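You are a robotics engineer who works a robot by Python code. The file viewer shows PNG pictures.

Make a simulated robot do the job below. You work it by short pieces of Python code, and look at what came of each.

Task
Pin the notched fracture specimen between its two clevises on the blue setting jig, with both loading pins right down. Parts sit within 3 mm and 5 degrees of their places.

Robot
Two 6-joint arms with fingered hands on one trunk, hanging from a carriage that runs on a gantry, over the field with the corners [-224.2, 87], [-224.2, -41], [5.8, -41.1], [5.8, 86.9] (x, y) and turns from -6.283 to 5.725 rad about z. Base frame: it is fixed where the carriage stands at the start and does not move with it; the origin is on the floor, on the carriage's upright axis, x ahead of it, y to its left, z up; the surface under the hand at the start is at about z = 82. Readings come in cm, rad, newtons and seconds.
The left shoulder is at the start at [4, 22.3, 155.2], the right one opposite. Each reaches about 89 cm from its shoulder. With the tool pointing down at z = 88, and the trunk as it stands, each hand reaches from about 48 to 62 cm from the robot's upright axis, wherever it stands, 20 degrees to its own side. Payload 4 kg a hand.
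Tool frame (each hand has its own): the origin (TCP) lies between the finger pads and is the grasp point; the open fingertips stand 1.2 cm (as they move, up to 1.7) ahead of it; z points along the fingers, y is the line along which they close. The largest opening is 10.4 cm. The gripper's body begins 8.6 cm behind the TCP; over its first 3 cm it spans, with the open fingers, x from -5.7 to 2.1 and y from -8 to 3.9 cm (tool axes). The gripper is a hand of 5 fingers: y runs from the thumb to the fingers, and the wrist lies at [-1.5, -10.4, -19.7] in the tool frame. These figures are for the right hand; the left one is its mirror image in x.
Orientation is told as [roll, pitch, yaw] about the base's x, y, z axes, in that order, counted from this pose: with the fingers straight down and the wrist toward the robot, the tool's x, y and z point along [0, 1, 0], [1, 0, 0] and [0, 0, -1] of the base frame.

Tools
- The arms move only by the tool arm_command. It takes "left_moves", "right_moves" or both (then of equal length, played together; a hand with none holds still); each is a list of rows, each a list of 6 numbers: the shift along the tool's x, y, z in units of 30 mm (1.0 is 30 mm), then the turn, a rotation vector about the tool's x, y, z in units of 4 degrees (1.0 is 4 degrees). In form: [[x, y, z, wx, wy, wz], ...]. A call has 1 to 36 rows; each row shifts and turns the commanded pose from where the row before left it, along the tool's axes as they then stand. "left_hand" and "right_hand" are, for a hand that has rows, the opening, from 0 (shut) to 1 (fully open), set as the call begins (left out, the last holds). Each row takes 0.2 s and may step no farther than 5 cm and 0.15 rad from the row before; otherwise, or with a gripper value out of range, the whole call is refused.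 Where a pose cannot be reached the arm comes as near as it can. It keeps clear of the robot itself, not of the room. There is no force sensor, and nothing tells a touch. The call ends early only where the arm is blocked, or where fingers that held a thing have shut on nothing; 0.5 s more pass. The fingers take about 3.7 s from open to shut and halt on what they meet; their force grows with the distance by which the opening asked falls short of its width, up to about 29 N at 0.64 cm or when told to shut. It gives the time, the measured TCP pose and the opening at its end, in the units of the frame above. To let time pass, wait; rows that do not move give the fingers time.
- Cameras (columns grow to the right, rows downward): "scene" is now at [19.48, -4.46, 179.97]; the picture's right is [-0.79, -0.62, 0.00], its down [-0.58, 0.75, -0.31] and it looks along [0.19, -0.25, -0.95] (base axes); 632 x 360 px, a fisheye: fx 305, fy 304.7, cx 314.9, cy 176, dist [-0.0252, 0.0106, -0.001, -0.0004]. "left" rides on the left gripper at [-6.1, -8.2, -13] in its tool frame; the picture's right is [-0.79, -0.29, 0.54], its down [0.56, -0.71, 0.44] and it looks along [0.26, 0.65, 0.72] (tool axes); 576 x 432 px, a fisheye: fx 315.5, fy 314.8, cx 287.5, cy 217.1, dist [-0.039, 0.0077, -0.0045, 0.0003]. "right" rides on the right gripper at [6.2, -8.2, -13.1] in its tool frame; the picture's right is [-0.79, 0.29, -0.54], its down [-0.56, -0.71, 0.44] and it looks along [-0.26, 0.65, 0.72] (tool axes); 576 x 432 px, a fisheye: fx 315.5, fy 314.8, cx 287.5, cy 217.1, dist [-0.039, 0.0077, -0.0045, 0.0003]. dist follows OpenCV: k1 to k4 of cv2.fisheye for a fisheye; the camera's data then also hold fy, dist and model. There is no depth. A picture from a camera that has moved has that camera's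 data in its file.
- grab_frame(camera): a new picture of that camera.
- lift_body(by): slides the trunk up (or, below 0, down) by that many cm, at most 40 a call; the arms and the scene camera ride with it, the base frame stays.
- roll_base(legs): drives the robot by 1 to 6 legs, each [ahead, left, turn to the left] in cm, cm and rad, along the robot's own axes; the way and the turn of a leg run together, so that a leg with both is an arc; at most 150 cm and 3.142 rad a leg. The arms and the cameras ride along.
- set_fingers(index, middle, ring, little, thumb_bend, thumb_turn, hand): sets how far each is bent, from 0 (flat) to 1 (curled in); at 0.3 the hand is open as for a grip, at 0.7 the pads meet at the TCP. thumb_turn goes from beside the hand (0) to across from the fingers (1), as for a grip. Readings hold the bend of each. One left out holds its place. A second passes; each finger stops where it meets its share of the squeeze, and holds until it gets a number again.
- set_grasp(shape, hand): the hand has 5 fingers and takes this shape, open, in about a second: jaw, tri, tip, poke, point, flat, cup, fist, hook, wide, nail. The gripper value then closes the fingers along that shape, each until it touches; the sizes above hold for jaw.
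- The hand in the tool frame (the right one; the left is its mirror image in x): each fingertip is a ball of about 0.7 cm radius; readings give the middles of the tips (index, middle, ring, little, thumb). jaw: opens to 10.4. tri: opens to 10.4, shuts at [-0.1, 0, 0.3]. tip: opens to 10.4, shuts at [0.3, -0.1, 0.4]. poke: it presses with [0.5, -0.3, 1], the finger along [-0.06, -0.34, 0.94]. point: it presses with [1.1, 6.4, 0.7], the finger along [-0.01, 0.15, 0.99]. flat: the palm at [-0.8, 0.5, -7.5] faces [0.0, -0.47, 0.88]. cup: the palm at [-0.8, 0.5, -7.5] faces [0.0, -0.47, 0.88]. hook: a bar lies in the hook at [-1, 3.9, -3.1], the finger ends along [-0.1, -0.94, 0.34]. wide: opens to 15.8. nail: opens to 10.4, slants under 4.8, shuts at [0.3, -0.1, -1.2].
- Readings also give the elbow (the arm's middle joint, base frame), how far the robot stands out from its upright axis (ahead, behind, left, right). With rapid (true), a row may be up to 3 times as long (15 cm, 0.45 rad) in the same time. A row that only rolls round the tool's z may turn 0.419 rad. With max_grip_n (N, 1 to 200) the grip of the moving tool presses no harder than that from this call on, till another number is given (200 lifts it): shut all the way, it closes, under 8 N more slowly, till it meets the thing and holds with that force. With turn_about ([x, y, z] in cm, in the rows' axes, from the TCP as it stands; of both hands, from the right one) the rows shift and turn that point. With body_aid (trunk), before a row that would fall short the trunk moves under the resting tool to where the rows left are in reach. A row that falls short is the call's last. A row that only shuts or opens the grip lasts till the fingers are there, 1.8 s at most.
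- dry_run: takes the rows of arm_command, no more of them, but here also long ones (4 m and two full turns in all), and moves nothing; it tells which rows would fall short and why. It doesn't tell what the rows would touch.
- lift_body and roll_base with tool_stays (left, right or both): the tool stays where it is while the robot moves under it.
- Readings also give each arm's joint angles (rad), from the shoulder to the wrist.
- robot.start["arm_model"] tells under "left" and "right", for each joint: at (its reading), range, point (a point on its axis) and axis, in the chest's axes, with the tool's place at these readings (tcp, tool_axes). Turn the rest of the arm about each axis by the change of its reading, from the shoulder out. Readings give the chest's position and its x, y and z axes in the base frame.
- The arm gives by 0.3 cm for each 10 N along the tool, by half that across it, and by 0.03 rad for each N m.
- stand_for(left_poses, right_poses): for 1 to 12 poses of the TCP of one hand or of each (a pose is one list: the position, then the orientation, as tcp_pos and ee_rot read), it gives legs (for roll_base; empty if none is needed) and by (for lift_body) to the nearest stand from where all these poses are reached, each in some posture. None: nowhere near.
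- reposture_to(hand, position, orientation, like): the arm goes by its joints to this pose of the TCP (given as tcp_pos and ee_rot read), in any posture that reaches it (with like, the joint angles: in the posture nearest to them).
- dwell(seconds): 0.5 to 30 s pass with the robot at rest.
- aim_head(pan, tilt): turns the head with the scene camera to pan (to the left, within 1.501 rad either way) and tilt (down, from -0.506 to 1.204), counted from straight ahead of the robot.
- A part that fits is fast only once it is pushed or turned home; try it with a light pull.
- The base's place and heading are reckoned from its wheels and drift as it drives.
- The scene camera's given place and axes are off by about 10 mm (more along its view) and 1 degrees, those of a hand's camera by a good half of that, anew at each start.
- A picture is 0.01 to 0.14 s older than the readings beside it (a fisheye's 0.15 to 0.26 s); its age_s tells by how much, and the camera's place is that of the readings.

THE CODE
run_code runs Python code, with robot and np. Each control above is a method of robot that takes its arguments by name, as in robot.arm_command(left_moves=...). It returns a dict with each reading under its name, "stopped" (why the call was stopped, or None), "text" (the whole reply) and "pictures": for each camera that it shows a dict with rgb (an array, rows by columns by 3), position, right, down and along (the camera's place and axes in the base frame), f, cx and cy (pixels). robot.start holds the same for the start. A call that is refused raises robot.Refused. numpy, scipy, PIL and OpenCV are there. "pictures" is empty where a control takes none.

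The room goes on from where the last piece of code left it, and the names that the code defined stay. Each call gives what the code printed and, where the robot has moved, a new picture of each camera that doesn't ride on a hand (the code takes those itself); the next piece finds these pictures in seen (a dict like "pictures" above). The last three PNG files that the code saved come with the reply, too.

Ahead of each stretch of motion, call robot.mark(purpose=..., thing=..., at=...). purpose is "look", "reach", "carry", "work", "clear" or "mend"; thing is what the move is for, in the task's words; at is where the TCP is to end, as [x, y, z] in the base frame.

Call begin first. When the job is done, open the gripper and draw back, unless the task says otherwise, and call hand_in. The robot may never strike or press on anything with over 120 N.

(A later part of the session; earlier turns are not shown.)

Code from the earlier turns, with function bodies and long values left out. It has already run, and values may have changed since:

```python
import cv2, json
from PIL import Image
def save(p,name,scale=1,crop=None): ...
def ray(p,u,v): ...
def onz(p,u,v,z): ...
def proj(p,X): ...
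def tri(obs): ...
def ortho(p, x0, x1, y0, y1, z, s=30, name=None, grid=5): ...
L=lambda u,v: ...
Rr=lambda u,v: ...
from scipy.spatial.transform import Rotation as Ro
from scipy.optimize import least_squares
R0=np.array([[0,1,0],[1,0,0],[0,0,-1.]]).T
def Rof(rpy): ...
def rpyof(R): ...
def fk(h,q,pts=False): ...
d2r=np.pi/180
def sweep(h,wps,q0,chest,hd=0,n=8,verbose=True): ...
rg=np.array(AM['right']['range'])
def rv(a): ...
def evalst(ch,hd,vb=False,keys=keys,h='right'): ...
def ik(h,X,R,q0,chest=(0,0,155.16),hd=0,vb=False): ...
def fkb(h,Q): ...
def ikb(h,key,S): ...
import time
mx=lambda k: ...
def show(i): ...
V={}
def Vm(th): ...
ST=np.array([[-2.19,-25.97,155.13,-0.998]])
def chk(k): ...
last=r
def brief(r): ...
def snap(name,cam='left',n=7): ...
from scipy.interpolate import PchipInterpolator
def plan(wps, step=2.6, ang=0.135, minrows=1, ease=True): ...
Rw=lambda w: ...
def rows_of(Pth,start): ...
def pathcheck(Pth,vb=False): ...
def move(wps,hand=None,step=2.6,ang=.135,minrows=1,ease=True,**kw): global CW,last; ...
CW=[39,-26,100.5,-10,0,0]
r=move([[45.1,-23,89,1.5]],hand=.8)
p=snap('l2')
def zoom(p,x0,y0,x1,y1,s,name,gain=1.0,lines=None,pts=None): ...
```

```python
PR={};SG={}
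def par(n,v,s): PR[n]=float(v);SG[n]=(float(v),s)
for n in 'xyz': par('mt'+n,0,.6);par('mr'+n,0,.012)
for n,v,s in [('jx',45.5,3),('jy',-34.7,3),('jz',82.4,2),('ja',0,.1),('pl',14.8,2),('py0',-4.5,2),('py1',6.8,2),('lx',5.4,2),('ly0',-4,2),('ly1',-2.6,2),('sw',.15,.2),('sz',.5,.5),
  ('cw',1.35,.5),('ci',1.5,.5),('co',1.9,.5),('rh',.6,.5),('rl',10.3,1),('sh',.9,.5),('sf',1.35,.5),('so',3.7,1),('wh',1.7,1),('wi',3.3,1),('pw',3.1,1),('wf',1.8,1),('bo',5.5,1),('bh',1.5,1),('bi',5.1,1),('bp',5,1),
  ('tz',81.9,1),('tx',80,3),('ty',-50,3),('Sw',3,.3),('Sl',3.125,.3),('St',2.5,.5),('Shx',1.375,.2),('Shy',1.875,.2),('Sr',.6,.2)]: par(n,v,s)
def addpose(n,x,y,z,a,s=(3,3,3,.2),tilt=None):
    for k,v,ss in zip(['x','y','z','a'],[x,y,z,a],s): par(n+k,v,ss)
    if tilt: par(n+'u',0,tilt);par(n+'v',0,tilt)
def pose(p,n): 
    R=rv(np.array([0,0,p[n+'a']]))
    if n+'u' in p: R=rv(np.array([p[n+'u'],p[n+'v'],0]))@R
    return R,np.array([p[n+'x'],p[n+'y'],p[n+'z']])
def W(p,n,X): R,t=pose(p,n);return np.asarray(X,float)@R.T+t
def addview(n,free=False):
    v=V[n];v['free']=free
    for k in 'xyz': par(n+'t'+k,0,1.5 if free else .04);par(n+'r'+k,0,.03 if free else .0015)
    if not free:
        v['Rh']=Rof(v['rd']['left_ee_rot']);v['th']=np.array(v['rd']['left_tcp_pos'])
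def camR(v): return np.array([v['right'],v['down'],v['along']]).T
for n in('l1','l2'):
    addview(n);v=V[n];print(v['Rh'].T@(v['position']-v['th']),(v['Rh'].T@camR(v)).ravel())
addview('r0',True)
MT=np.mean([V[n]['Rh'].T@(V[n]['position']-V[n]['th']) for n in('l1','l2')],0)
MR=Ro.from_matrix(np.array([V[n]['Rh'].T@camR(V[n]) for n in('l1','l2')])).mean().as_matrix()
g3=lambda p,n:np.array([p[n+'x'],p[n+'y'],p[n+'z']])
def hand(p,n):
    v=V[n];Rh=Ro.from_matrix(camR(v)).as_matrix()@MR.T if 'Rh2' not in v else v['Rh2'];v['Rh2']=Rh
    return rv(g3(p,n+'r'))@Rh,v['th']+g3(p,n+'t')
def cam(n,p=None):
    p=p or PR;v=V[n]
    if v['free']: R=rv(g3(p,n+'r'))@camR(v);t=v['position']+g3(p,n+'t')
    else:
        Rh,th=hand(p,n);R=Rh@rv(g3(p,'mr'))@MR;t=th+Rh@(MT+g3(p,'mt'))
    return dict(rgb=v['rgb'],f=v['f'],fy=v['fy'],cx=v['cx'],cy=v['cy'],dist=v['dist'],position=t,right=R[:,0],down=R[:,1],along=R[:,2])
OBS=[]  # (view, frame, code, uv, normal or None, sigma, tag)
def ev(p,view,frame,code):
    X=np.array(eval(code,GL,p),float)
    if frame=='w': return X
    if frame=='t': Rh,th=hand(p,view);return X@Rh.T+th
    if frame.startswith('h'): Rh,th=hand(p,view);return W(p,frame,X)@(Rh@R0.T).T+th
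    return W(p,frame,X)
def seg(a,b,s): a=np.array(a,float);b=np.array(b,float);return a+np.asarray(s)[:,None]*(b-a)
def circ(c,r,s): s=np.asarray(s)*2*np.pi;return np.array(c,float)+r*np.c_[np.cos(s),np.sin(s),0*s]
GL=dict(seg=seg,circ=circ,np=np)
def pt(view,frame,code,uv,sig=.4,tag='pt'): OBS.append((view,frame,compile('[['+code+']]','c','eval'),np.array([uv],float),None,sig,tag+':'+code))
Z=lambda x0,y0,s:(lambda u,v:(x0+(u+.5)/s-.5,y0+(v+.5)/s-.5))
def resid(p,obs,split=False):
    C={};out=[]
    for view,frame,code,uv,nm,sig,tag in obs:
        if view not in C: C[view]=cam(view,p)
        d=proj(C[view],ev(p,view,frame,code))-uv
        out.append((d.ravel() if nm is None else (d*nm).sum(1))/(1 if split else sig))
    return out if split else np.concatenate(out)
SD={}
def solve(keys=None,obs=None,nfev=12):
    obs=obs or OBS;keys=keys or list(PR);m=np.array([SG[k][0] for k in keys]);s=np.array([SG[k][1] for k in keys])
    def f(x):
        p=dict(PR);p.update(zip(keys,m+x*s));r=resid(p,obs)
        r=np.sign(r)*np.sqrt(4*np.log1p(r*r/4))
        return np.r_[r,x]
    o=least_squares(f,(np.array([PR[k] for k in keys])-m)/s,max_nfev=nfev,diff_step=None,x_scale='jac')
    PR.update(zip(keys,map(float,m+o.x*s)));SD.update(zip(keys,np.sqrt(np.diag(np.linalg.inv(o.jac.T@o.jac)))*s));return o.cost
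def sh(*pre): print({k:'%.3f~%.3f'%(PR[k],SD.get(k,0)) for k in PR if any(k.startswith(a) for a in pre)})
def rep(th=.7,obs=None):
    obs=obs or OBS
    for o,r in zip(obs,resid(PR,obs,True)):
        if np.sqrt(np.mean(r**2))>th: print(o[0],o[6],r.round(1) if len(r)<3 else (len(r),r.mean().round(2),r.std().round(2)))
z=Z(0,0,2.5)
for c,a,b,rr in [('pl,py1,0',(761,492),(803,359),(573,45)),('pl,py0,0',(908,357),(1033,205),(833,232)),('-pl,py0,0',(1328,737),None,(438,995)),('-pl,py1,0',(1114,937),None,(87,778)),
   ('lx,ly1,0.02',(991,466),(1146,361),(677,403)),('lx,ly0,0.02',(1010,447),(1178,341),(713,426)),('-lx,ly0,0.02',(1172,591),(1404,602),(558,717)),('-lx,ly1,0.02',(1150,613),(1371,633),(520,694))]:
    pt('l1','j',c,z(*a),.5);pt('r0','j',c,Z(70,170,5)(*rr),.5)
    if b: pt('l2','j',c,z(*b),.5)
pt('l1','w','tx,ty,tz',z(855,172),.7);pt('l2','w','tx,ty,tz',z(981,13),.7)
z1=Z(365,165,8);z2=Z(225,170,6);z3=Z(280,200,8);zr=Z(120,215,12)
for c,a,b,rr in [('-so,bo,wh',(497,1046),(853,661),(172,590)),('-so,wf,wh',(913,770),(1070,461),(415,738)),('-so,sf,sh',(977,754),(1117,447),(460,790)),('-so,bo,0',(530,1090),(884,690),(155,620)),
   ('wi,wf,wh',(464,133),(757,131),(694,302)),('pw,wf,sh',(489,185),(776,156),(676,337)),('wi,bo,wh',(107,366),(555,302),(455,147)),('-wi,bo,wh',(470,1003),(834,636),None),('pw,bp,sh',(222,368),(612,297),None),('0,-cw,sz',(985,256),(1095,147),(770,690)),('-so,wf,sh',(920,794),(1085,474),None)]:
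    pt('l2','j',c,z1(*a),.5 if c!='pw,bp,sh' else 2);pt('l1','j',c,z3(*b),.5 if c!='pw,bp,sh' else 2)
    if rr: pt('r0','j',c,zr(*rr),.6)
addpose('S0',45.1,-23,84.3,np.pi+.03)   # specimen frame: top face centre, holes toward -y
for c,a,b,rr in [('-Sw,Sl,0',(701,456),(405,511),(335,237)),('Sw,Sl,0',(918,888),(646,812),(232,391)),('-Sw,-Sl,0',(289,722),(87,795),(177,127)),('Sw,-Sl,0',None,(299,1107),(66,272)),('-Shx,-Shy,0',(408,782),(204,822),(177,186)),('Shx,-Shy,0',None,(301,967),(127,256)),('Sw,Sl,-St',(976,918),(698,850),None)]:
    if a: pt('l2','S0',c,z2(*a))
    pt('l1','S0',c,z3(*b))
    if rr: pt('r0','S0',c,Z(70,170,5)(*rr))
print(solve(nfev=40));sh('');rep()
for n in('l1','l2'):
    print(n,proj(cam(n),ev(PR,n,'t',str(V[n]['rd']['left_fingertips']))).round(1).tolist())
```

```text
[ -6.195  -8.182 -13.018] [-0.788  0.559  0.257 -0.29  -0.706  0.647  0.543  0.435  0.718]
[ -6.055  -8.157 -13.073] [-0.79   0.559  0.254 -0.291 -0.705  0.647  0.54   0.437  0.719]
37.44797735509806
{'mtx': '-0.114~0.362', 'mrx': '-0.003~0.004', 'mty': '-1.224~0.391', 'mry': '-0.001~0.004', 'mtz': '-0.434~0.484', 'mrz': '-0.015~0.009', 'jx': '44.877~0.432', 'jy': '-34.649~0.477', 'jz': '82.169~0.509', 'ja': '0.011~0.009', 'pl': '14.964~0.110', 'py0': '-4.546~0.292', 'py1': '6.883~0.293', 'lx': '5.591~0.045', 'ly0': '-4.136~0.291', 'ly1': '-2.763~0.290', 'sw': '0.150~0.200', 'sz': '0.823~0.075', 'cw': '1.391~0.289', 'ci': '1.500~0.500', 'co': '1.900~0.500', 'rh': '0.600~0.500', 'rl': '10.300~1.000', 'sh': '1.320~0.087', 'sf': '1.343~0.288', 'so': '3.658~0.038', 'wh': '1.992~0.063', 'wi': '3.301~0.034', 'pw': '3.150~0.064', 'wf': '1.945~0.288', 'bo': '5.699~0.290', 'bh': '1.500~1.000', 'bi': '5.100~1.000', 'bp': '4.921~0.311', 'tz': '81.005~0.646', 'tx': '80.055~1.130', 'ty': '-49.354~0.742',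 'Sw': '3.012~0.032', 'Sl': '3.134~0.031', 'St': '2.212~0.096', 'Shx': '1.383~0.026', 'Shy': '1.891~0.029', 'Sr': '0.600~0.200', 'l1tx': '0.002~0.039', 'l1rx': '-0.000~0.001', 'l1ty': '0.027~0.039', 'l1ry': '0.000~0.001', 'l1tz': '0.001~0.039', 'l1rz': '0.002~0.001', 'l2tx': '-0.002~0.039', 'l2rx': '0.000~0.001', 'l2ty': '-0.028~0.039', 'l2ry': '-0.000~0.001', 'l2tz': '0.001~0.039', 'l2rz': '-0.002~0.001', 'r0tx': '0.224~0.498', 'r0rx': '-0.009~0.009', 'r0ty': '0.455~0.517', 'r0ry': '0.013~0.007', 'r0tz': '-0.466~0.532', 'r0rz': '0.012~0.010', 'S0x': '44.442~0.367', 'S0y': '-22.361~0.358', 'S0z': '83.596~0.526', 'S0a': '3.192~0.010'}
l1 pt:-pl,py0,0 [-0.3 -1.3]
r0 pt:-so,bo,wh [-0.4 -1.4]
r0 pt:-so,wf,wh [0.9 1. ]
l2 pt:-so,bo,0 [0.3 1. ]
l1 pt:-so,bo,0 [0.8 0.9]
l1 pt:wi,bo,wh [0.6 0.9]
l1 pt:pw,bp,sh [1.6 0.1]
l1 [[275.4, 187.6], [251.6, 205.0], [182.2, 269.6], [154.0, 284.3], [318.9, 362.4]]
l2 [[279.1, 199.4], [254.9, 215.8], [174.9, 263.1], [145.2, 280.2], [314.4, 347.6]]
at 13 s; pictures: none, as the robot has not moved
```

```python
zoom(V['l1'],225,165,305,235,12,'z1.png',1.3)
zoom(V['l2'],225,175,305,245,12,'z2.png',1.3)
ft=lambda n,i:','.join(map(str,V[n]['rd']['left_fingertips'][i]))
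pt('l2','t',ft('l2',0),(280.6,208.6),.8);pt('l2','t',ft('l2',1),(257.3,224.6),.8)
for n in('l1','l2'):
    for k in 'xyz': SG[n+'t'+k]=(0,.07);SG[n+'r'+k]=(0,.003)
print(solve(nfev=40));sh('');rep()
for n in('l1','l2'):
    print(n,proj(cam(n),ev(PR,n,'t',str(V[n]['rd']['left_fingertips']))).round(1).tolist())
    v=V[n];x,r=fk('left',v['rd']['left_joint angles']);A=np.array(v['rd']['chest axes']).T;print(A@x+v['rd']['chest position'],rpyof(A@r),v['th'],v['rd']['left_ee_rot'],rpyof(v['Rh2']),v['position']-v['Rh2']@MT)
```

```text
35.815699603097976
{'mtx': '-0.304~0.156', 'mrx': '-0.003~0.004', 'mty': '-0.840~0.294', 'mry': '-0.001~0.004', 'mtz': '-0.793~0.284', 'mrz': '-0.011~0.009', 'jx': '45.235~0.331', 'jy': '-34.905~0.320', 'jz': '82.544~0.355', 'ja': '0.007~0.009', 'pl': '14.973~0.131', 'py0': '-4.550~0.294', 'py1': '6.878~0.294', 'lx': '5.592~0.053', 'ly0': '-4.135~0.293', 'ly1': '-2.764~0.291', 'sw': '0.150~0.200', 'sz': '0.820~0.075', 'cw': '1.393~0.289', 'ci': '1.500~0.500', 'co': '1.900~0.500', 'rh': '0.600~0.500', 'rl': '10.300~1.000', 'sh': '1.316~0.088', 'sf': '1.341~0.288', 'so': '3.658~0.042', 'wh': '1.989~0.065', 'wi': '3.302~0.037', 'pw': '3.152~0.066', 'wf': '1.942~0.288', 'bo': '5.695~0.291', 'bh': '1.500~1.000', 'bi': '5.100~1.000', 'bp': '4.917~0.312', 'tz': '81.420~0.598', 'tx': '80.313~1.070', 'ty': '-49.735~0.575', 'Sw': '3.023~0.035', 'Sl': '3.144~0.035', 'St': '2.213~0.097', 'Shx': '1.389~0.027', 'Shy': '1.896~0.031', 'Sr': '0.600~0.200', 'l1tx': '0.013~0.061', 'l1rx': '0.000~0.003', 'l1ty': '0.074~0.062', 'l1ry': '0.001~0.003', 'l1tz': '0.008~0.066', 'l1rz': '0.003~0.002', 'l2tx': '-0.014~0.061', 'l2rx': '-0.000~0.003', 'l2ty': '-0.075~0.062', 'l2ry': '-0.001~0.003', 'l2tz': '-0.006~0.066', 'l2rz': '-0.002~0.002', 'r0tx': '0.537~0.440', 'r0rx':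 '-0.008~0.009', 'r0ty': '0.217~0.438', 'r0ry': '0.012~0.008', 'r0tz': '-0.099~0.387', 'r0rz': '0.008~0.009', 'S0x': '44.889~0.293', 'S0y': '-22.595~0.148', 'S0z': '83.890~0.358', 'S0a': '3.188~0.010'}
l1 pt:-pl,py0,0 [-0.3 -1.1]
l1 pt:-pl,py1,0 [-0.4  1.1]
r0 pt:-so,bo,wh [-0.4 -1.4]
r0 pt:-so,wf,wh [0.9 1. ]
l2 pt:-so,bo,0 [0.3 1. ]
l1 pt:-so,bo,0 [0.8 0.9]
l1 pt:wi,bo,wh [0.7 0.9]
l2 pt:pw,bp,sh [-1.  -0.2]
l1 pt:pw,bp,sh [1.6 0. ]
l1 [[277.2, 196.4], [253.4, 213.6], [185.8, 281.8], [157.8, 296.2], [321.6, 371.8]]
[ 39.022 -25.952 100.428] [-0.    -0.001 -0.179] [ 38.99 -26.05 100.42] [-0.001, -0.003, -0.179] [ 0.001 -0.003 -0.178] [ 38.966 -26.087 100.404]
l2 [[281.0, 208.5], [256.9, 224.7], [178.5, 275.5], [149.0, 292.3], [317.1, 357.2]]
[ 45.159 -23.008  88.903] [-0.002 -0.002  0.028] [ 45.16 -23.06  88.93] [0.0, -0.004, 0.029] [-0.002 -0.004  0.028] [ 45.176 -23.019  88.946]
at 13 s; pictures: z1.png, z2.png
```

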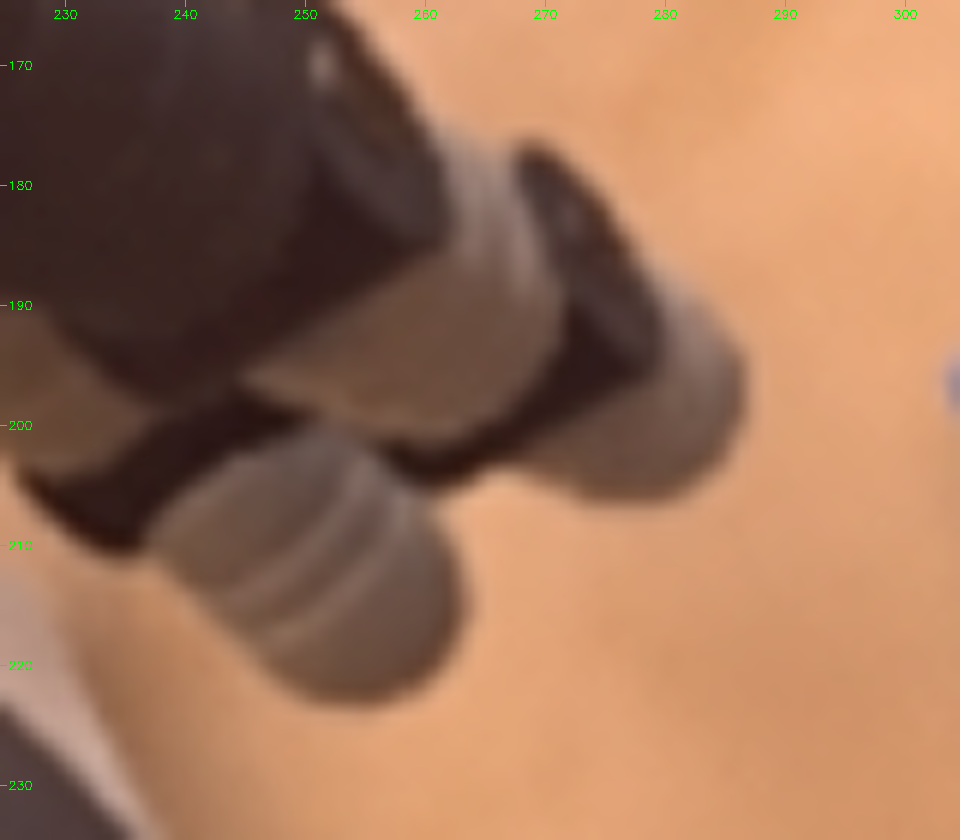

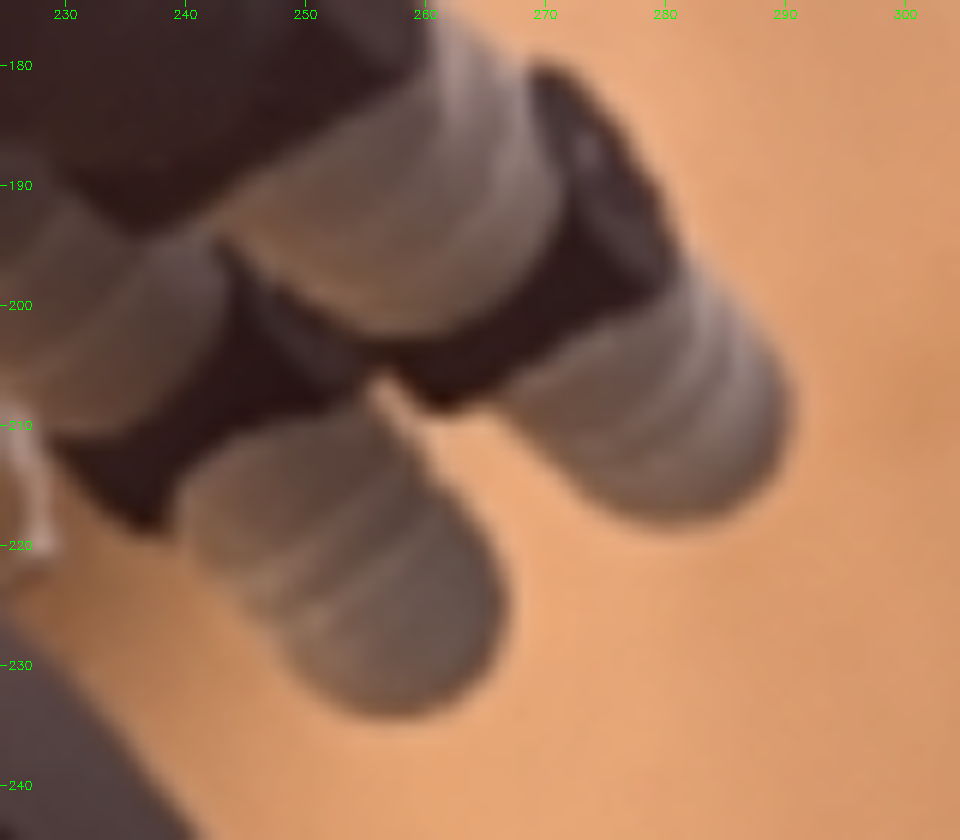

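```python
from scipy.ndimage import map_coordinates, gaussian_filter1d
def sethand(n):
    v=V[n];Ra=Ro.from_matrix(camR(v)).as_matrix()@MR.T;Rb=Rof(v['rd']['left_ee_rot'])
    v['Rh2']=Ro.from_matrix(np.array([Ra,Rb])).mean().as_matrix();v['th']=(np.array(v['rd']['left_tcp_pos'])+v['position']-Ra@MT)/2
for n in('l1','l2'): sethand(n)
def edge(view,frame,expr,s0=.08,s1=.92,w=2.5,sig=.35,n=None,tag=None,mask=None,ming=2.0,pol=0):
    tag=tag or frame+':'+expr+'%.2f'%s0
    f=lambda s:proj(cam(view),ev(PR,view,frame,expr.replace('@',str([float(x) for x in s]))))
    u=f(np.linspace(s0,s1,30));Lp=np.linalg.norm(np.diff(u,axis=0),axis=1).sum()
    n=n or int(np.clip(Lp/3,4,24));s=np.linspace(s0,s1,n);u=f(s);t=f(s+1e-3)-u;t/=np.linalg.norm(t,axis=1)[:,None];nm=np.c_[-t[:,1],t[:,0]]
    im=V[view]['rgb'].astype(float);d=np.arange(-w-1,w+1.01,.125);ss=[];uu=[];nn=[]
    if 'spl' not in V[view]:
        from scipy.ndimage import spline_filter
        V[view]['spl']=[spline_filter(im[...,c]) for c in range(3)]
    for i in range(n):
        if not(5<u[i,0]<570 and 5<u[i,1]<426):continue
        if mask is not None and mask[int(round(u[i,1])),int(round(u[i,0]))]: continue
        q=u[i]+d[:,None,None]*nm[i]+np.array([-1,0,1])[None,:,None]*t[i]*(.5 if 'circ' in expr else 1)
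        pr=np.stack([map_coordinates(V[view]['spl'][c],[q[...,1],q[...,0]],prefilter=False).mean(1) for c in range(3)],1)
        G=gaussian_filter1d(pr,3,axis=0,order=1,mode='nearest')*8;g=np.linalg.norm(G,axis=1)
        if pol: g=g*(np.sign(G.sum(1))==pol)
        pk=[j for j in range(8,len(d)-8) if g[j]>=g[j-1] and g[j]>g[j+1] and g[j]>ming]
        if not pk: continue
        j=max(pk,key=lambda j:g[j]*np.exp(-.5*(d[j]/w)**2));o=.5*(g[j-1]-g[j+1])/(g[j-1]-2*g[j]+g[j+1])
        ss.append(float(s[i]));uu.append(u[i]+(d[j]+o*.125)*nm[i]);nn.append(nm[i])
    OBS[:]=[o for o in OBS if not(o[0]==view and o[6]==tag)]
    if len(ss)>=2: OBS.append((view,frame,compile(expr.replace('@',str(ss)),'c','eval'),np.array(uu),np.array(nn),sig,tag))
def line(view,frame,a,b,**k): edge(view,frame,'seg([%s],[%s],@)'%(a,b),**k)
def handmask(view):
    m=np.zeros((432,576),np.uint8)
    cv2.fillPoly(m,[np.array([[0,175],[60,170],[150,130],[210,130],[262,160],[270,200],[235,225],[265,270],[285,310],[285,350],[215,360],[150,320],[90,375],[70,432],[0,432]])],1)
    c=cam(view);F=np.array(V[view]['rd']['left_fingertips']);u=proj(c,ev(PR,view,'t',str(F.tolist())))
    for i,b,wd in[(0,(258,188),34),(1,(235,205),34),(4,(270,335),50)]: cv2.line(m,tuple(int(x) for x in u[i]),b,1,wd)
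    return m
def jigedges(n,w=2.5,mask=None,inner=True):
    m=handmask(n) if mask is None else mask|handmask(n);k=dict(w=w,mask=m)
    R,t=pose(PR,'j');c=R.T@(cam(n)['position']-t)
    if c[0]<PR['pl']: line(n,'j','pl,py0,0','pl,py1,0',**k,s0=.08,s1=.26);line(n,'j','pl,py0,0','pl,py1,0',**k,s0=.55)
    if c[0]>-PR['pl']: line(n,'j','-pl,py0,0','-pl,py1,0',**k,s0=.08,s1=.26);line(n,'j','-pl,py0,0','-pl,py1,0',**k,s0=.55)
    if c[1]<PR['py1']: line(n,'j','-pl,py1,0','pl,py1,0',**k,s0=.02,s1=.98)
    if c[1]>PR['py0']: line(n,'j','-pl,py0,0','pl,py0,0',**k,s0=.02,s1=.29);line(n,'j','-pl,py0,0','pl,py0,0',**k,s0=.71,s1=.98)
    for a,b in[('lx,ly0','lx,ly1'),('-lx,ly0','-lx,ly1'),('-lx,ly0','lx,ly0'),('-lx,ly1','lx,ly1')]: line(n,'j',a+',0.02',b+',0.02',**k,s0=.15,s1=.85,ming=15)
    if inner:
        line(n,'j','sw,-cw,sz','sw,cw,sz',**k,s0=.15,s1=.8,ming=15);line(n,'j','-sw,-cw,sz','-sw,cw,sz',**k,s0=.15,s1=.8,ming=15)
def specedges(n,fr,w=2.5,mask=None,holes=(1,1),sides='blrf'):
    m=handmask(n) if mask is None else mask|handmask(n);k=dict(w=w,mask=m,ming=4)
    if 'b' in sides: line(n,fr,'-Sw,Sl,0','Sw,Sl,0',**k)
    if 'l' in sides: line(n,fr,'-Sw,Sl,0','-Sw,-Sl,0',**k)
    if 'r' in sides: line(n,fr,'Sw,Sl,0','Sw,-Sl,0',**k)
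    if 'f' in sides: line(n,fr,'Sw,-Sl,0','.3,-Sl,0',**k);line(n,fr,'-Sw,-Sl,0','-.3,-Sl,0',**k)
    for sgn,h in zip(('-',''),holes):
        if h: edge(n,fr,'circ([%sShx,-Shy,0],Sr,@)'%sgn,0,.94,n=16,**k)
def showfit(n,x0,y0,x1,y1,s,name,gain=1.3,extra=[]):
    ob=[o for o in OBS if o[0]==n];c=cam(n)
    zoom(V[n],x0,y0,x1,y1,s,name,gain,lines=[proj(c,ev(PR,n,o[1],o[2])) for o in ob if o[4] is not None]+[proj(c,ev(PR,n,f,e)) for f,e in extra],pts=np.concatenate([o[3] for o in ob]) if ob else None)
pt('l1','t',ft('l1',0),(277.3,197.3),.5);pt('l1','t',ft('l1',1),(254.2,213.9),.5)
OBS[:]=[o[:5]+(max(o[5],1.0) if o[1]!='t' else .5,)+o[6:] for o in OBS]
for n in('l1','l2'): jigedges(n);specedges(n,'S0')
hm=handmask;handmask=lambda n:hm(n) if n[0]=='l' else np.zeros((432,576),np.uint8)
jigedges('r0');specedges('r0','S0')
line('l2','S0','Sw,Sl,-St','Sw,0,-St',w=3,ming=1);line('l2','S0','Sw,Sl,-St','0,Sl,-St',w=3,ming=1)
for n in('l1','l2'):
    line(n,'j','wi,wf,wh','wi,bp,wh');line(n,'j','pw,wf,sh','pw,bp,sh');line(n,'j','-so,wf,wh','-so,bo,wh')
    line(n,'j','-rl,-ci,rh','rl,-ci,rh',w=2);line(n,'j','-rl,-cw,0','rl,-cw,0',w=2);line(n,'j','-rl,co,rh','-so,co,rh');line(n,'j','-so,sf,sh','-.5,sf,sh')
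t0=time.time();print(solve(nfev=20),time.time()-t0);sh('');rep(.5)
showfit('l2',225,70,576,400,4,'z1.png');showfit('l1',270,130,545,390,4,'z2.png')
```

```text
193.9605065562354 4.586862325668335
{'mtx': '-0.428~0.131', 'mrx': '-0.003~0.002', 'mty': '-1.081~0.214', 'mry': '-0.000~0.003', 'mtz': '-1.073~0.197', 'mrz': '-0.011~0.008', 'jx': '45.080~0.256', 'jy': '-35.056~0.244', 'jz': '82.645~0.272', 'ja': '0.006~0.008', 'pl': '15.201~0.113', 'py0': '-4.613~0.226', 'py1': '7.019~0.228', 'lx': '5.645~0.042', 'ly0': '-4.166~0.226', 'ly1': '-2.707~0.225', 'sw': '0.114~0.006', 'sz': '0.785~0.025', 'cw': '1.386~0.224', 'ci': '1.559~0.224', 'co': '1.901~0.223', 'rh': '0.777~0.068', 'rl': '10.356~0.972', 'sh': '1.305~0.101', 'sf': '1.335~0.224', 'so': '3.700~0.033', 'wh': '2.012~0.055', 'wi': '3.326~0.040', 'pw': '3.138~0.067', 'wf': '1.979~0.225', 'bo': '5.755~0.228', 'bh': '1.500~1.000', 'bi': '5.100~1.000', 'bp': '4.975~0.254', 'tz': '81.484~0.638', 'tx': '80.394~1.175', 'ty': '-49.965~0.595', 'Sw': '3.037~0.024', 'Sl': '3.153~0.024', 'St': '2.421~0.044', 'Shx': '1.392~0.013', 'Shy': '1.901~0.018', 'Sr': '0.597~0.007', 'l1tx': '0.015~0.058', 'l1rx': '0.000~0.002', 'l1ty': '0.064~0.058', 'l1ry': '-0.001~0.002', 'l1tz': '0.004~0.064', 'l1rz': '0.003~0.002', 'l2tx': '-0.014~0.058', 'l2rx': '-0.001~0.002', 'l2ty': '-0.065~0.058', 'l2ry': '0.001~0.002', 'l2tz': '-0.003~0.064', 'l2rz': '-0.002~0.002', 'r0tx': '-0.130~0.254', 'r0rx': '-0.013~0.004', 'r0ty': '0.363~0.247', 'r0ry': '0.003~0.003', 'r0tz': '0.108~0.256', 'r0rz': '0.006~0.008', 'S0x': '44.631~0.216', 'S0y': '-22.685~0.105', 'S0z': '84.191~0.266', 'S0a': '3.188~0.008'}
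l1 pt:pl,py1,0 [-1.1 -0.3]
l2 pt:pl,py1,0 [-0.4 -0.9]
l1 pt:pl,py0,0 [-0.7 -0.8]
l2 pt:pl,py0,0 [-0.1 -0.8]
l1 pt:-pl,py0,0 [ 0.9 -0.7]
r0 pt:-pl,py0,0 [0.2 1.3]
l1 pt:-pl,py1,0 [-0.3  2.5]
r0 pt:-pl,py1,0 [-0.8  0.5]
l2 pt:lx,ly0,0.02 [-0.5 -0.8]
l2 pt:-lx,ly1,0.02 [-1.   0.5]
r0 pt:-so,bo,wh [-0.3 -1.4]
r0 pt:-so,wf,wh [1. 1.]
l2 pt:-so,bo,0 [0.4 1. ]
l1 pt:-so,bo,0 [0.7 1. ]
l1 pt:wi,bo,wh [0.5 0.7]
l1 pt:pw,bp,sh [1.7 0.2]
l2 pt:-so,wf,sh [-0.6  0.6]
l1 pt:-so,wf,sh [-0.6  0.4]
l1 pt:Sw,-Sl,0 [-1.   0.7]
l2 pt:Sw,Sl,-St [1.  0.9]
l1 pt:Sw,Sl,-St [ 0.9 -0.1]
l1 j:seg([-pl,py1,0],[pl,py1,0],@)0.02 (24, np.float64(0.19), np.float64(0.51))
l1 j:seg([sw,-cw,sz],[sw,cw,sz],@)0.15 (5, np.float64(0.02), np.float64(0.95))
l2 j:seg([-pl,py1,0],[pl,py1,0],@)0.02 (22, np.float64(-0.29), np.float64(0.55))
r0 j:seg([sw,-cw,sz],[sw,cw,sz],@)0.15 (4, np.float64(1.55), np.float64(0.09))
l2 S0:seg([Sw,Sl,-St],[Sw,0,-St],@)0.08 (12, np.float64(0.03), np.float64(1.51))
l2 S0:seg([Sw,Sl,-St],[0,Sl,-St],@)0.08 (10, np.float64(0.03), np.float64(1.26))
at 13 s; pictures: z1.png, z2.png
```

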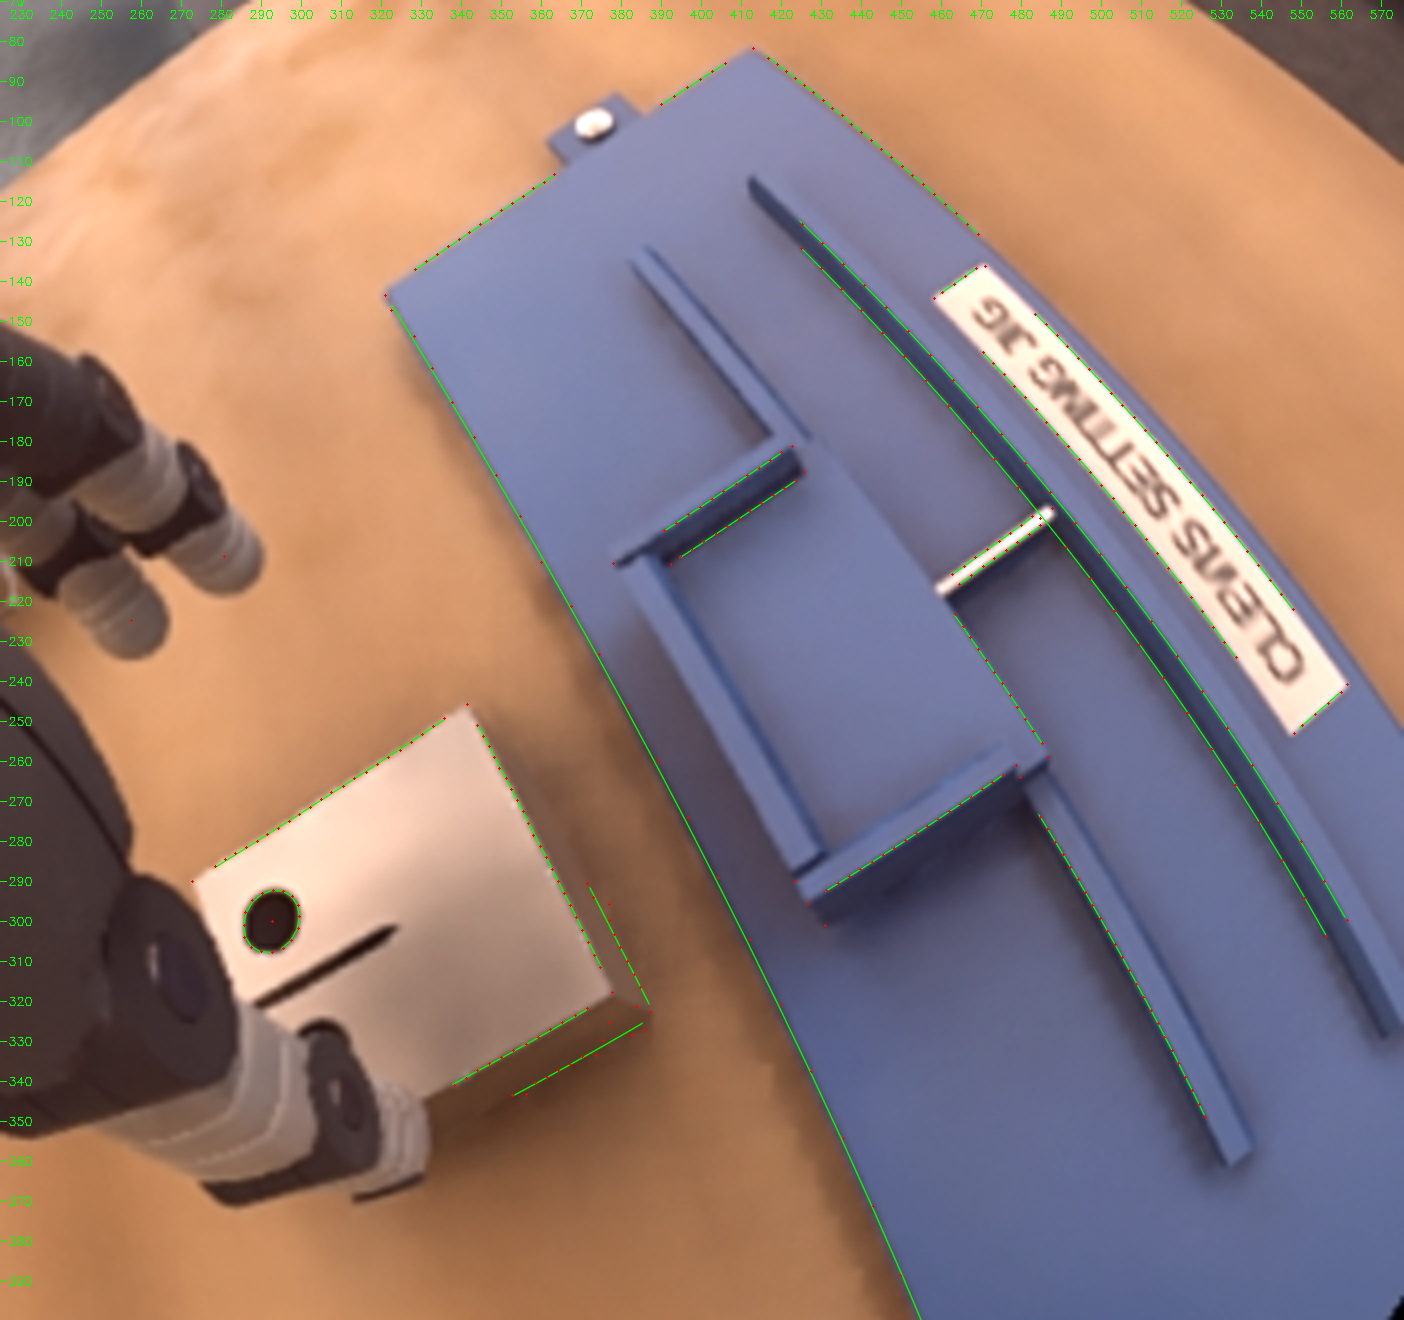

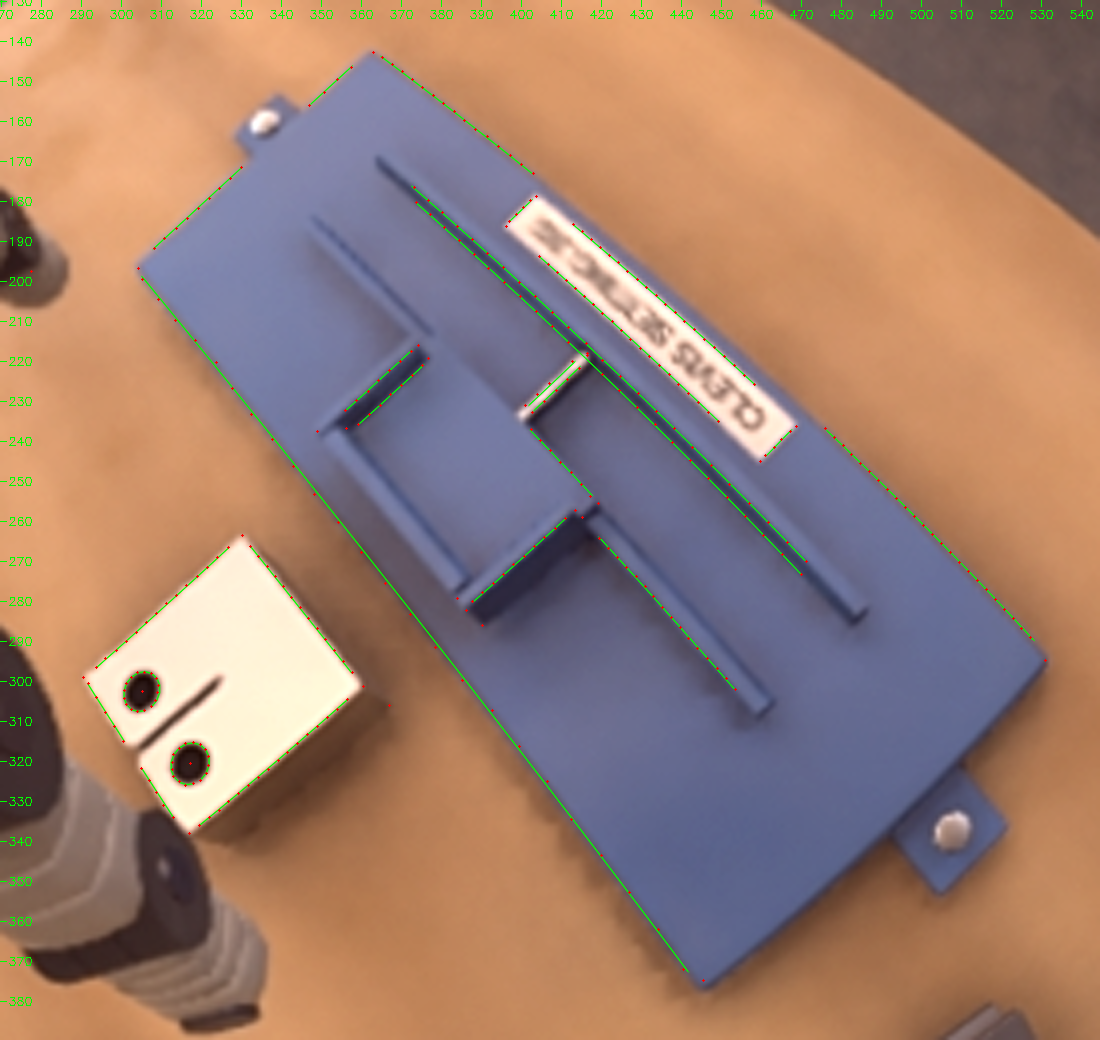

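```python
par('kf',0,.005);par('kx',0,1.5);par('ky',0,1.5)
cam0=cam
def cam(n,p=None):
    p=p or PR;c=cam0(n,p)
    if n[0]=='l': c['f']*=1+p['kf'];c['fy']*=1+p['kf'];c['cx']+=p['kx'];c['cy']+=p['ky']
    return c
def view(n):
    p=snap(n);addview(n);sethand(n)
    for k in 'xyz': SG[n+'t'+k]=(0,.05);SG[n+'r'+k]=(0,.002)
    return p
r=move([[44.75,-22.8,86.5,2.6],[44.75,-22.8,83.85,2.6]],step=1.5)
view('l3')
jigedges('l3',w=4);specedges('l3','S0',w=4,sides='blr',holes=(0,0))
showfit('l3',200,50,576,400,3.5,'z1.png')
c=cam('l3');print(proj(c,ev(PR,'l3','t',str(last['left_fingertips']))))
```

```text
{'n': 6, 'err': np.float64(0.01), 'margin': np.float64(0.55), 'sing': np.float64(0.67), 'maxstep': np.float64(0.07)} [ 44.75 -22.8   83.85   2.6    0.     0.  ]
{'stopped': None, 'time': 14.3, 'left_tcp_pos': [44.64, -22.9, 83.89], 'left_ee_rot': [-0.002, -0.005, 0.047], 'left_finger_gap': 8.35, 'left_bend': [0.38, 0.38, 0.95, 0.96, 0.38, 0.98], 'left_fingertips': [[-1.02, 4.8, 0.41], [1.01, 4.85, 0.39], [2.63, -0.66, -5.56], [4.19, -1.03, -6.2], [-0.01, -5.06, 0.27]], 'left_joint angles': [-0.435, 0.145, 0.0, 1.251, -0.777, -0.661, 1.716], 'chest position': [-2.2, -26.01, 155.12]}
[[280.991 208.797]
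 [257.303 224.722]
 [181.071 274.439]
 [152.186 290.902]
 [316.271 354.269]]
at 14 s; pictures: scene, z1.png
```

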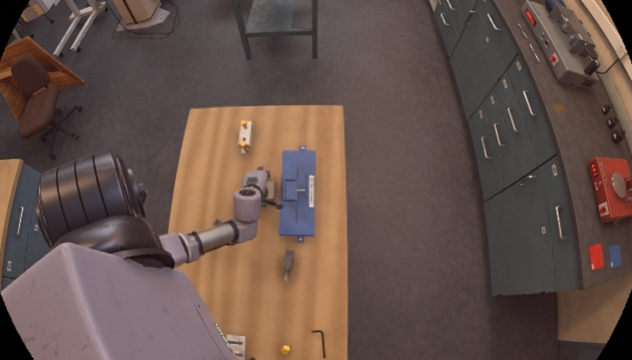

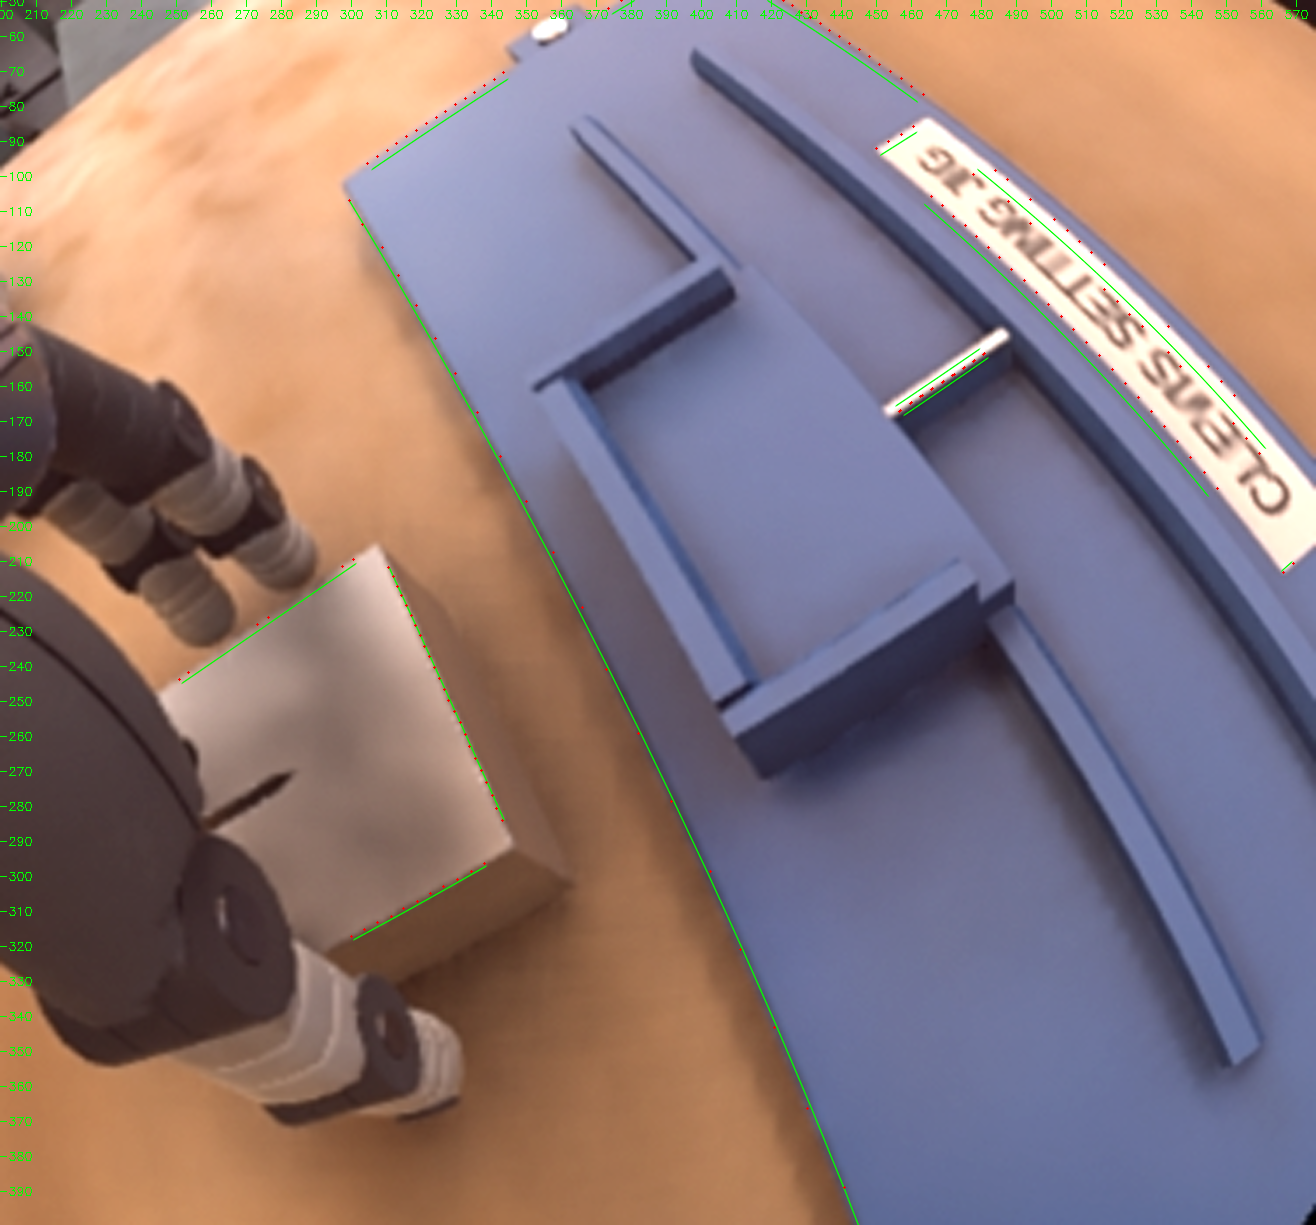

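```python
def drop(f): OBS[:]=[o for o in OBS if not f(o)]
drop(lambda o:'sw,-cw' in o[6] or ('-St' in o[6] and 'seg' in o[6]) or o[6].startswith('pt:-pl'))
_je=jigedges
def jigedges(n,w=2.5,mask=None,inner=True):
    _je(n,w,mask,False)
    if inner:
        m=handmask(n) if mask is None else mask|handmask(n)
        line(n,'j','sw,-cw,sz','sw,cw,sz',w=w,mask=m,s0=.15,s1=.75,ming=15,pol=-1);line(n,'j','-sw,-cw,sz','-sw,cw,sz',w=w,mask=m,s0=.15,s1=.75,ming=15,pol=1)
pt('l3','S0','Sw,Sl,-St',Z(200,50,3.5)(572,884),1)
solve()
for n in('l1','l2','l3'): jigedges(n,w=1.5)
n='l3';line(n,'j','wi,wf,wh','wi,bp,wh');line(n,'j','pw,wf,sh','pw,bp,sh');line(n,'j','-so,wf,wh','-so,bo,wh')
line(n,'j','-rl,-ci,rh','rl,-ci,rh',w=2);line(n,'j','-rl,-cw,0','rl,-cw,0',w=2);line(n,'j','-rl,co,rh','-so,co,rh');line(n,'j','-so,sf,sh','-.5,sf,sh')
print(solve());sh('');rep(.6)
```

```text
181.4830113966504
{'mtx': '-0.398~0.119', 'mrx': '-0.005~0.004', 'mty': '-1.042~0.214', 'mry': '0.000~0.003', 'mtz': '-0.977~0.195', 'mrz': '-0.010~0.008', 'jx': '44.907~0.243', 'jy': '-35.050~0.241', 'jz': '83.025~0.221', 'ja': '0.003~0.008', 'pl': '15.046~0.086', 'py0': '-4.558~0.225', 'py1': '6.956~0.226', 'lx': '5.586~0.031', 'ly0': '-4.117~0.225', 'ly1': '-2.673~0.224', 'sw': '0.108~0.004', 'sz': '0.771~0.019', 'cw': '1.364~0.223', 'ci': '1.539~0.224', 'co': '1.886~0.223', 'rh': '0.741~0.036', 'rl': '10.353~0.906', 'sh': '1.270~0.041', 'sf': '1.334~0.223', 'so': '3.658~0.025', 'wh': '1.983~0.035', 'wi': '3.284~0.030', 'pw': '3.107~0.036', 'wf': '1.972~0.225', 'bo': '5.705~0.226', 'bh': '1.500~1.000', 'bi': '5.100~1.000', 'bp': '4.936~0.253', 'tz': '81.774~0.626', 'tx': '80.172~1.164', 'ty': '-50.110~0.594', 'Sw': '3.018~0.017', 'Sl': '3.131~0.019', 'St': '2.298~0.110', 'Shx': '1.383~0.010', 'Shy': '1.888~0.014',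 'Sr': '0.594~0.006', 'l1tx': '0.049~0.050', 'l1rx': '-0.001~0.002', 'l1ty': '0.077~0.054', 'l1ry': '-0.001~0.002', 'l1tz': '-0.014~0.063', 'l1rz': '0.001~0.002', 'l2tx': '-0.054~0.038', 'l2rx': '-0.003~0.002', 'l2ty': '-0.097~0.038', 'l2ry': '0.001~0.002', 'l2tz': '0.119~0.037', 'l2rz': '-0.004~0.001', 'r0tx': '-0.199~0.249', 'r0rx': '-0.011~0.004', 'r0ty': '0.330~0.244', 'r0ry': '0.001~0.003', 'r0tz': '-0.007~0.245', 'r0rz': '0.003~0.008', 'S0x': '44.556~0.198', 'S0y': '-22.760~0.098', 'S0z': '84.394~0.216', 'S0a': '3.186~0.008', 'kf': '-0.004~0.003', 'kx': '-0.180~1.054', 'ky': '-0.135~0.981', 'l3tx': '0.003~0.038', 'l3rx': '0.002~0.002', 'l3ty': '0.010~0.039', 'l3ry': '-0.000~0.002', 'l3tz': '-0.053~0.044', 'l3rz': '0.002~0.001'}
l1 pt:pl,py1,0 [-1.1 -0.4]
l2 pt:pl,py1,0 [-0.5 -1. ]
l1 pt:pl,py0,0 [-0.6 -0.7]
l2 pt:lx,ly0,0.02 [-0.5 -0.8]
l2 pt:-lx,ly1,0.02 [-0.9  0.6]
r0 pt:-so,bo,wh [-0.3 -1.5]
r0 pt:-so,wf,wh [1.  0.8]
l2 pt:-so,bo,0 [0.3 1. ]
l1 pt:-so,bo,0 [0.6 0.9]
l1 pt:pw,bp,sh [1.6 0.2]
l2 pt:-so,wf,sh [-0.5  0.7]
l1 pt:Sw,-Sl,0 [-1.   0.7]
l2 j:seg([-pl,py1,0],[pl,py1,0],@)0.02 (22, np.float64(-0.16), np.float64(0.62))
l3 j:seg([-pl,py1,0],[pl,py1,0],@)0.02 (21, np.float64(-0.06), np.float64(0.75))
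at 14 s; pictures: none, as the robot has not moved
```

```python
def view(n):
    p=snap(n);addview(n);sethand(n)
    for k in 'xyz': SG[n+'t'+k]=(0,.08);SG[n+'r'+k]=(0,.003)
    return p
for n in('l1','l2','l3'):
    for k in 'xyz': SG[n+'t'+k]=(0,.08);SG[n+'r'+k]=(0,.003)
r=move([[44.72,-22.78,84.05,2.6]],hand=0,minrows=6,max_grip_n=26)
view('l4')
jigedges('l4',w=4);addpose('S1',PR['S0x'],PR['S0y'],PR['S0z'],PR['S0a'],(1,1,1,.1),.02);specedges('l4','S1',w=4,sides='blr',holes=(0,0))
showfit('l4',200,150,400,400,5,'z1.png')
print(proj(cam('l4'),ev(PR,'l4','t',str(last['left_fingertips']))))
```

```text
{'n': 6, 'err': np.float64(0.0), 'margin': np.float64(0.55), 'sing': np.float64(0.67), 'maxstep': np.float64(0.01)} [ 44.72 -22.78  84.05   2.6    0.     0.  ]
{'stopped': None, 'time': 17.0, 'left_tcp_pos': [44.6, -22.91, 83.96], 'left_ee_rot': [-0.001, -0.001, 0.048], 'left_finger_gap': 4.79, 'left_bend': [0.51, 0.51, 1.0, 1.0, 0.54, 1.0], 'left_fingertips': [[-0.77, 3.24, 0.4], [1.04, 3.34, 0.36], [2.63, -0.4, -6.48], [4.27, -0.8, -6.98], [-0.01, -3.73, 0.26]], 'left_joint angles': [-0.436, 0.145, 0.0, 1.255, -0.771, -0.663, 1.712], 'chest position': [-2.23, -26.01, 155.11]}
[[284.35  227.897]
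 [261.722 241.497]
 [165.462 263.058]
 [137.892 282.265]
 [308.09  331.959]]
at 17 s; pictures: scene, z1.png
```

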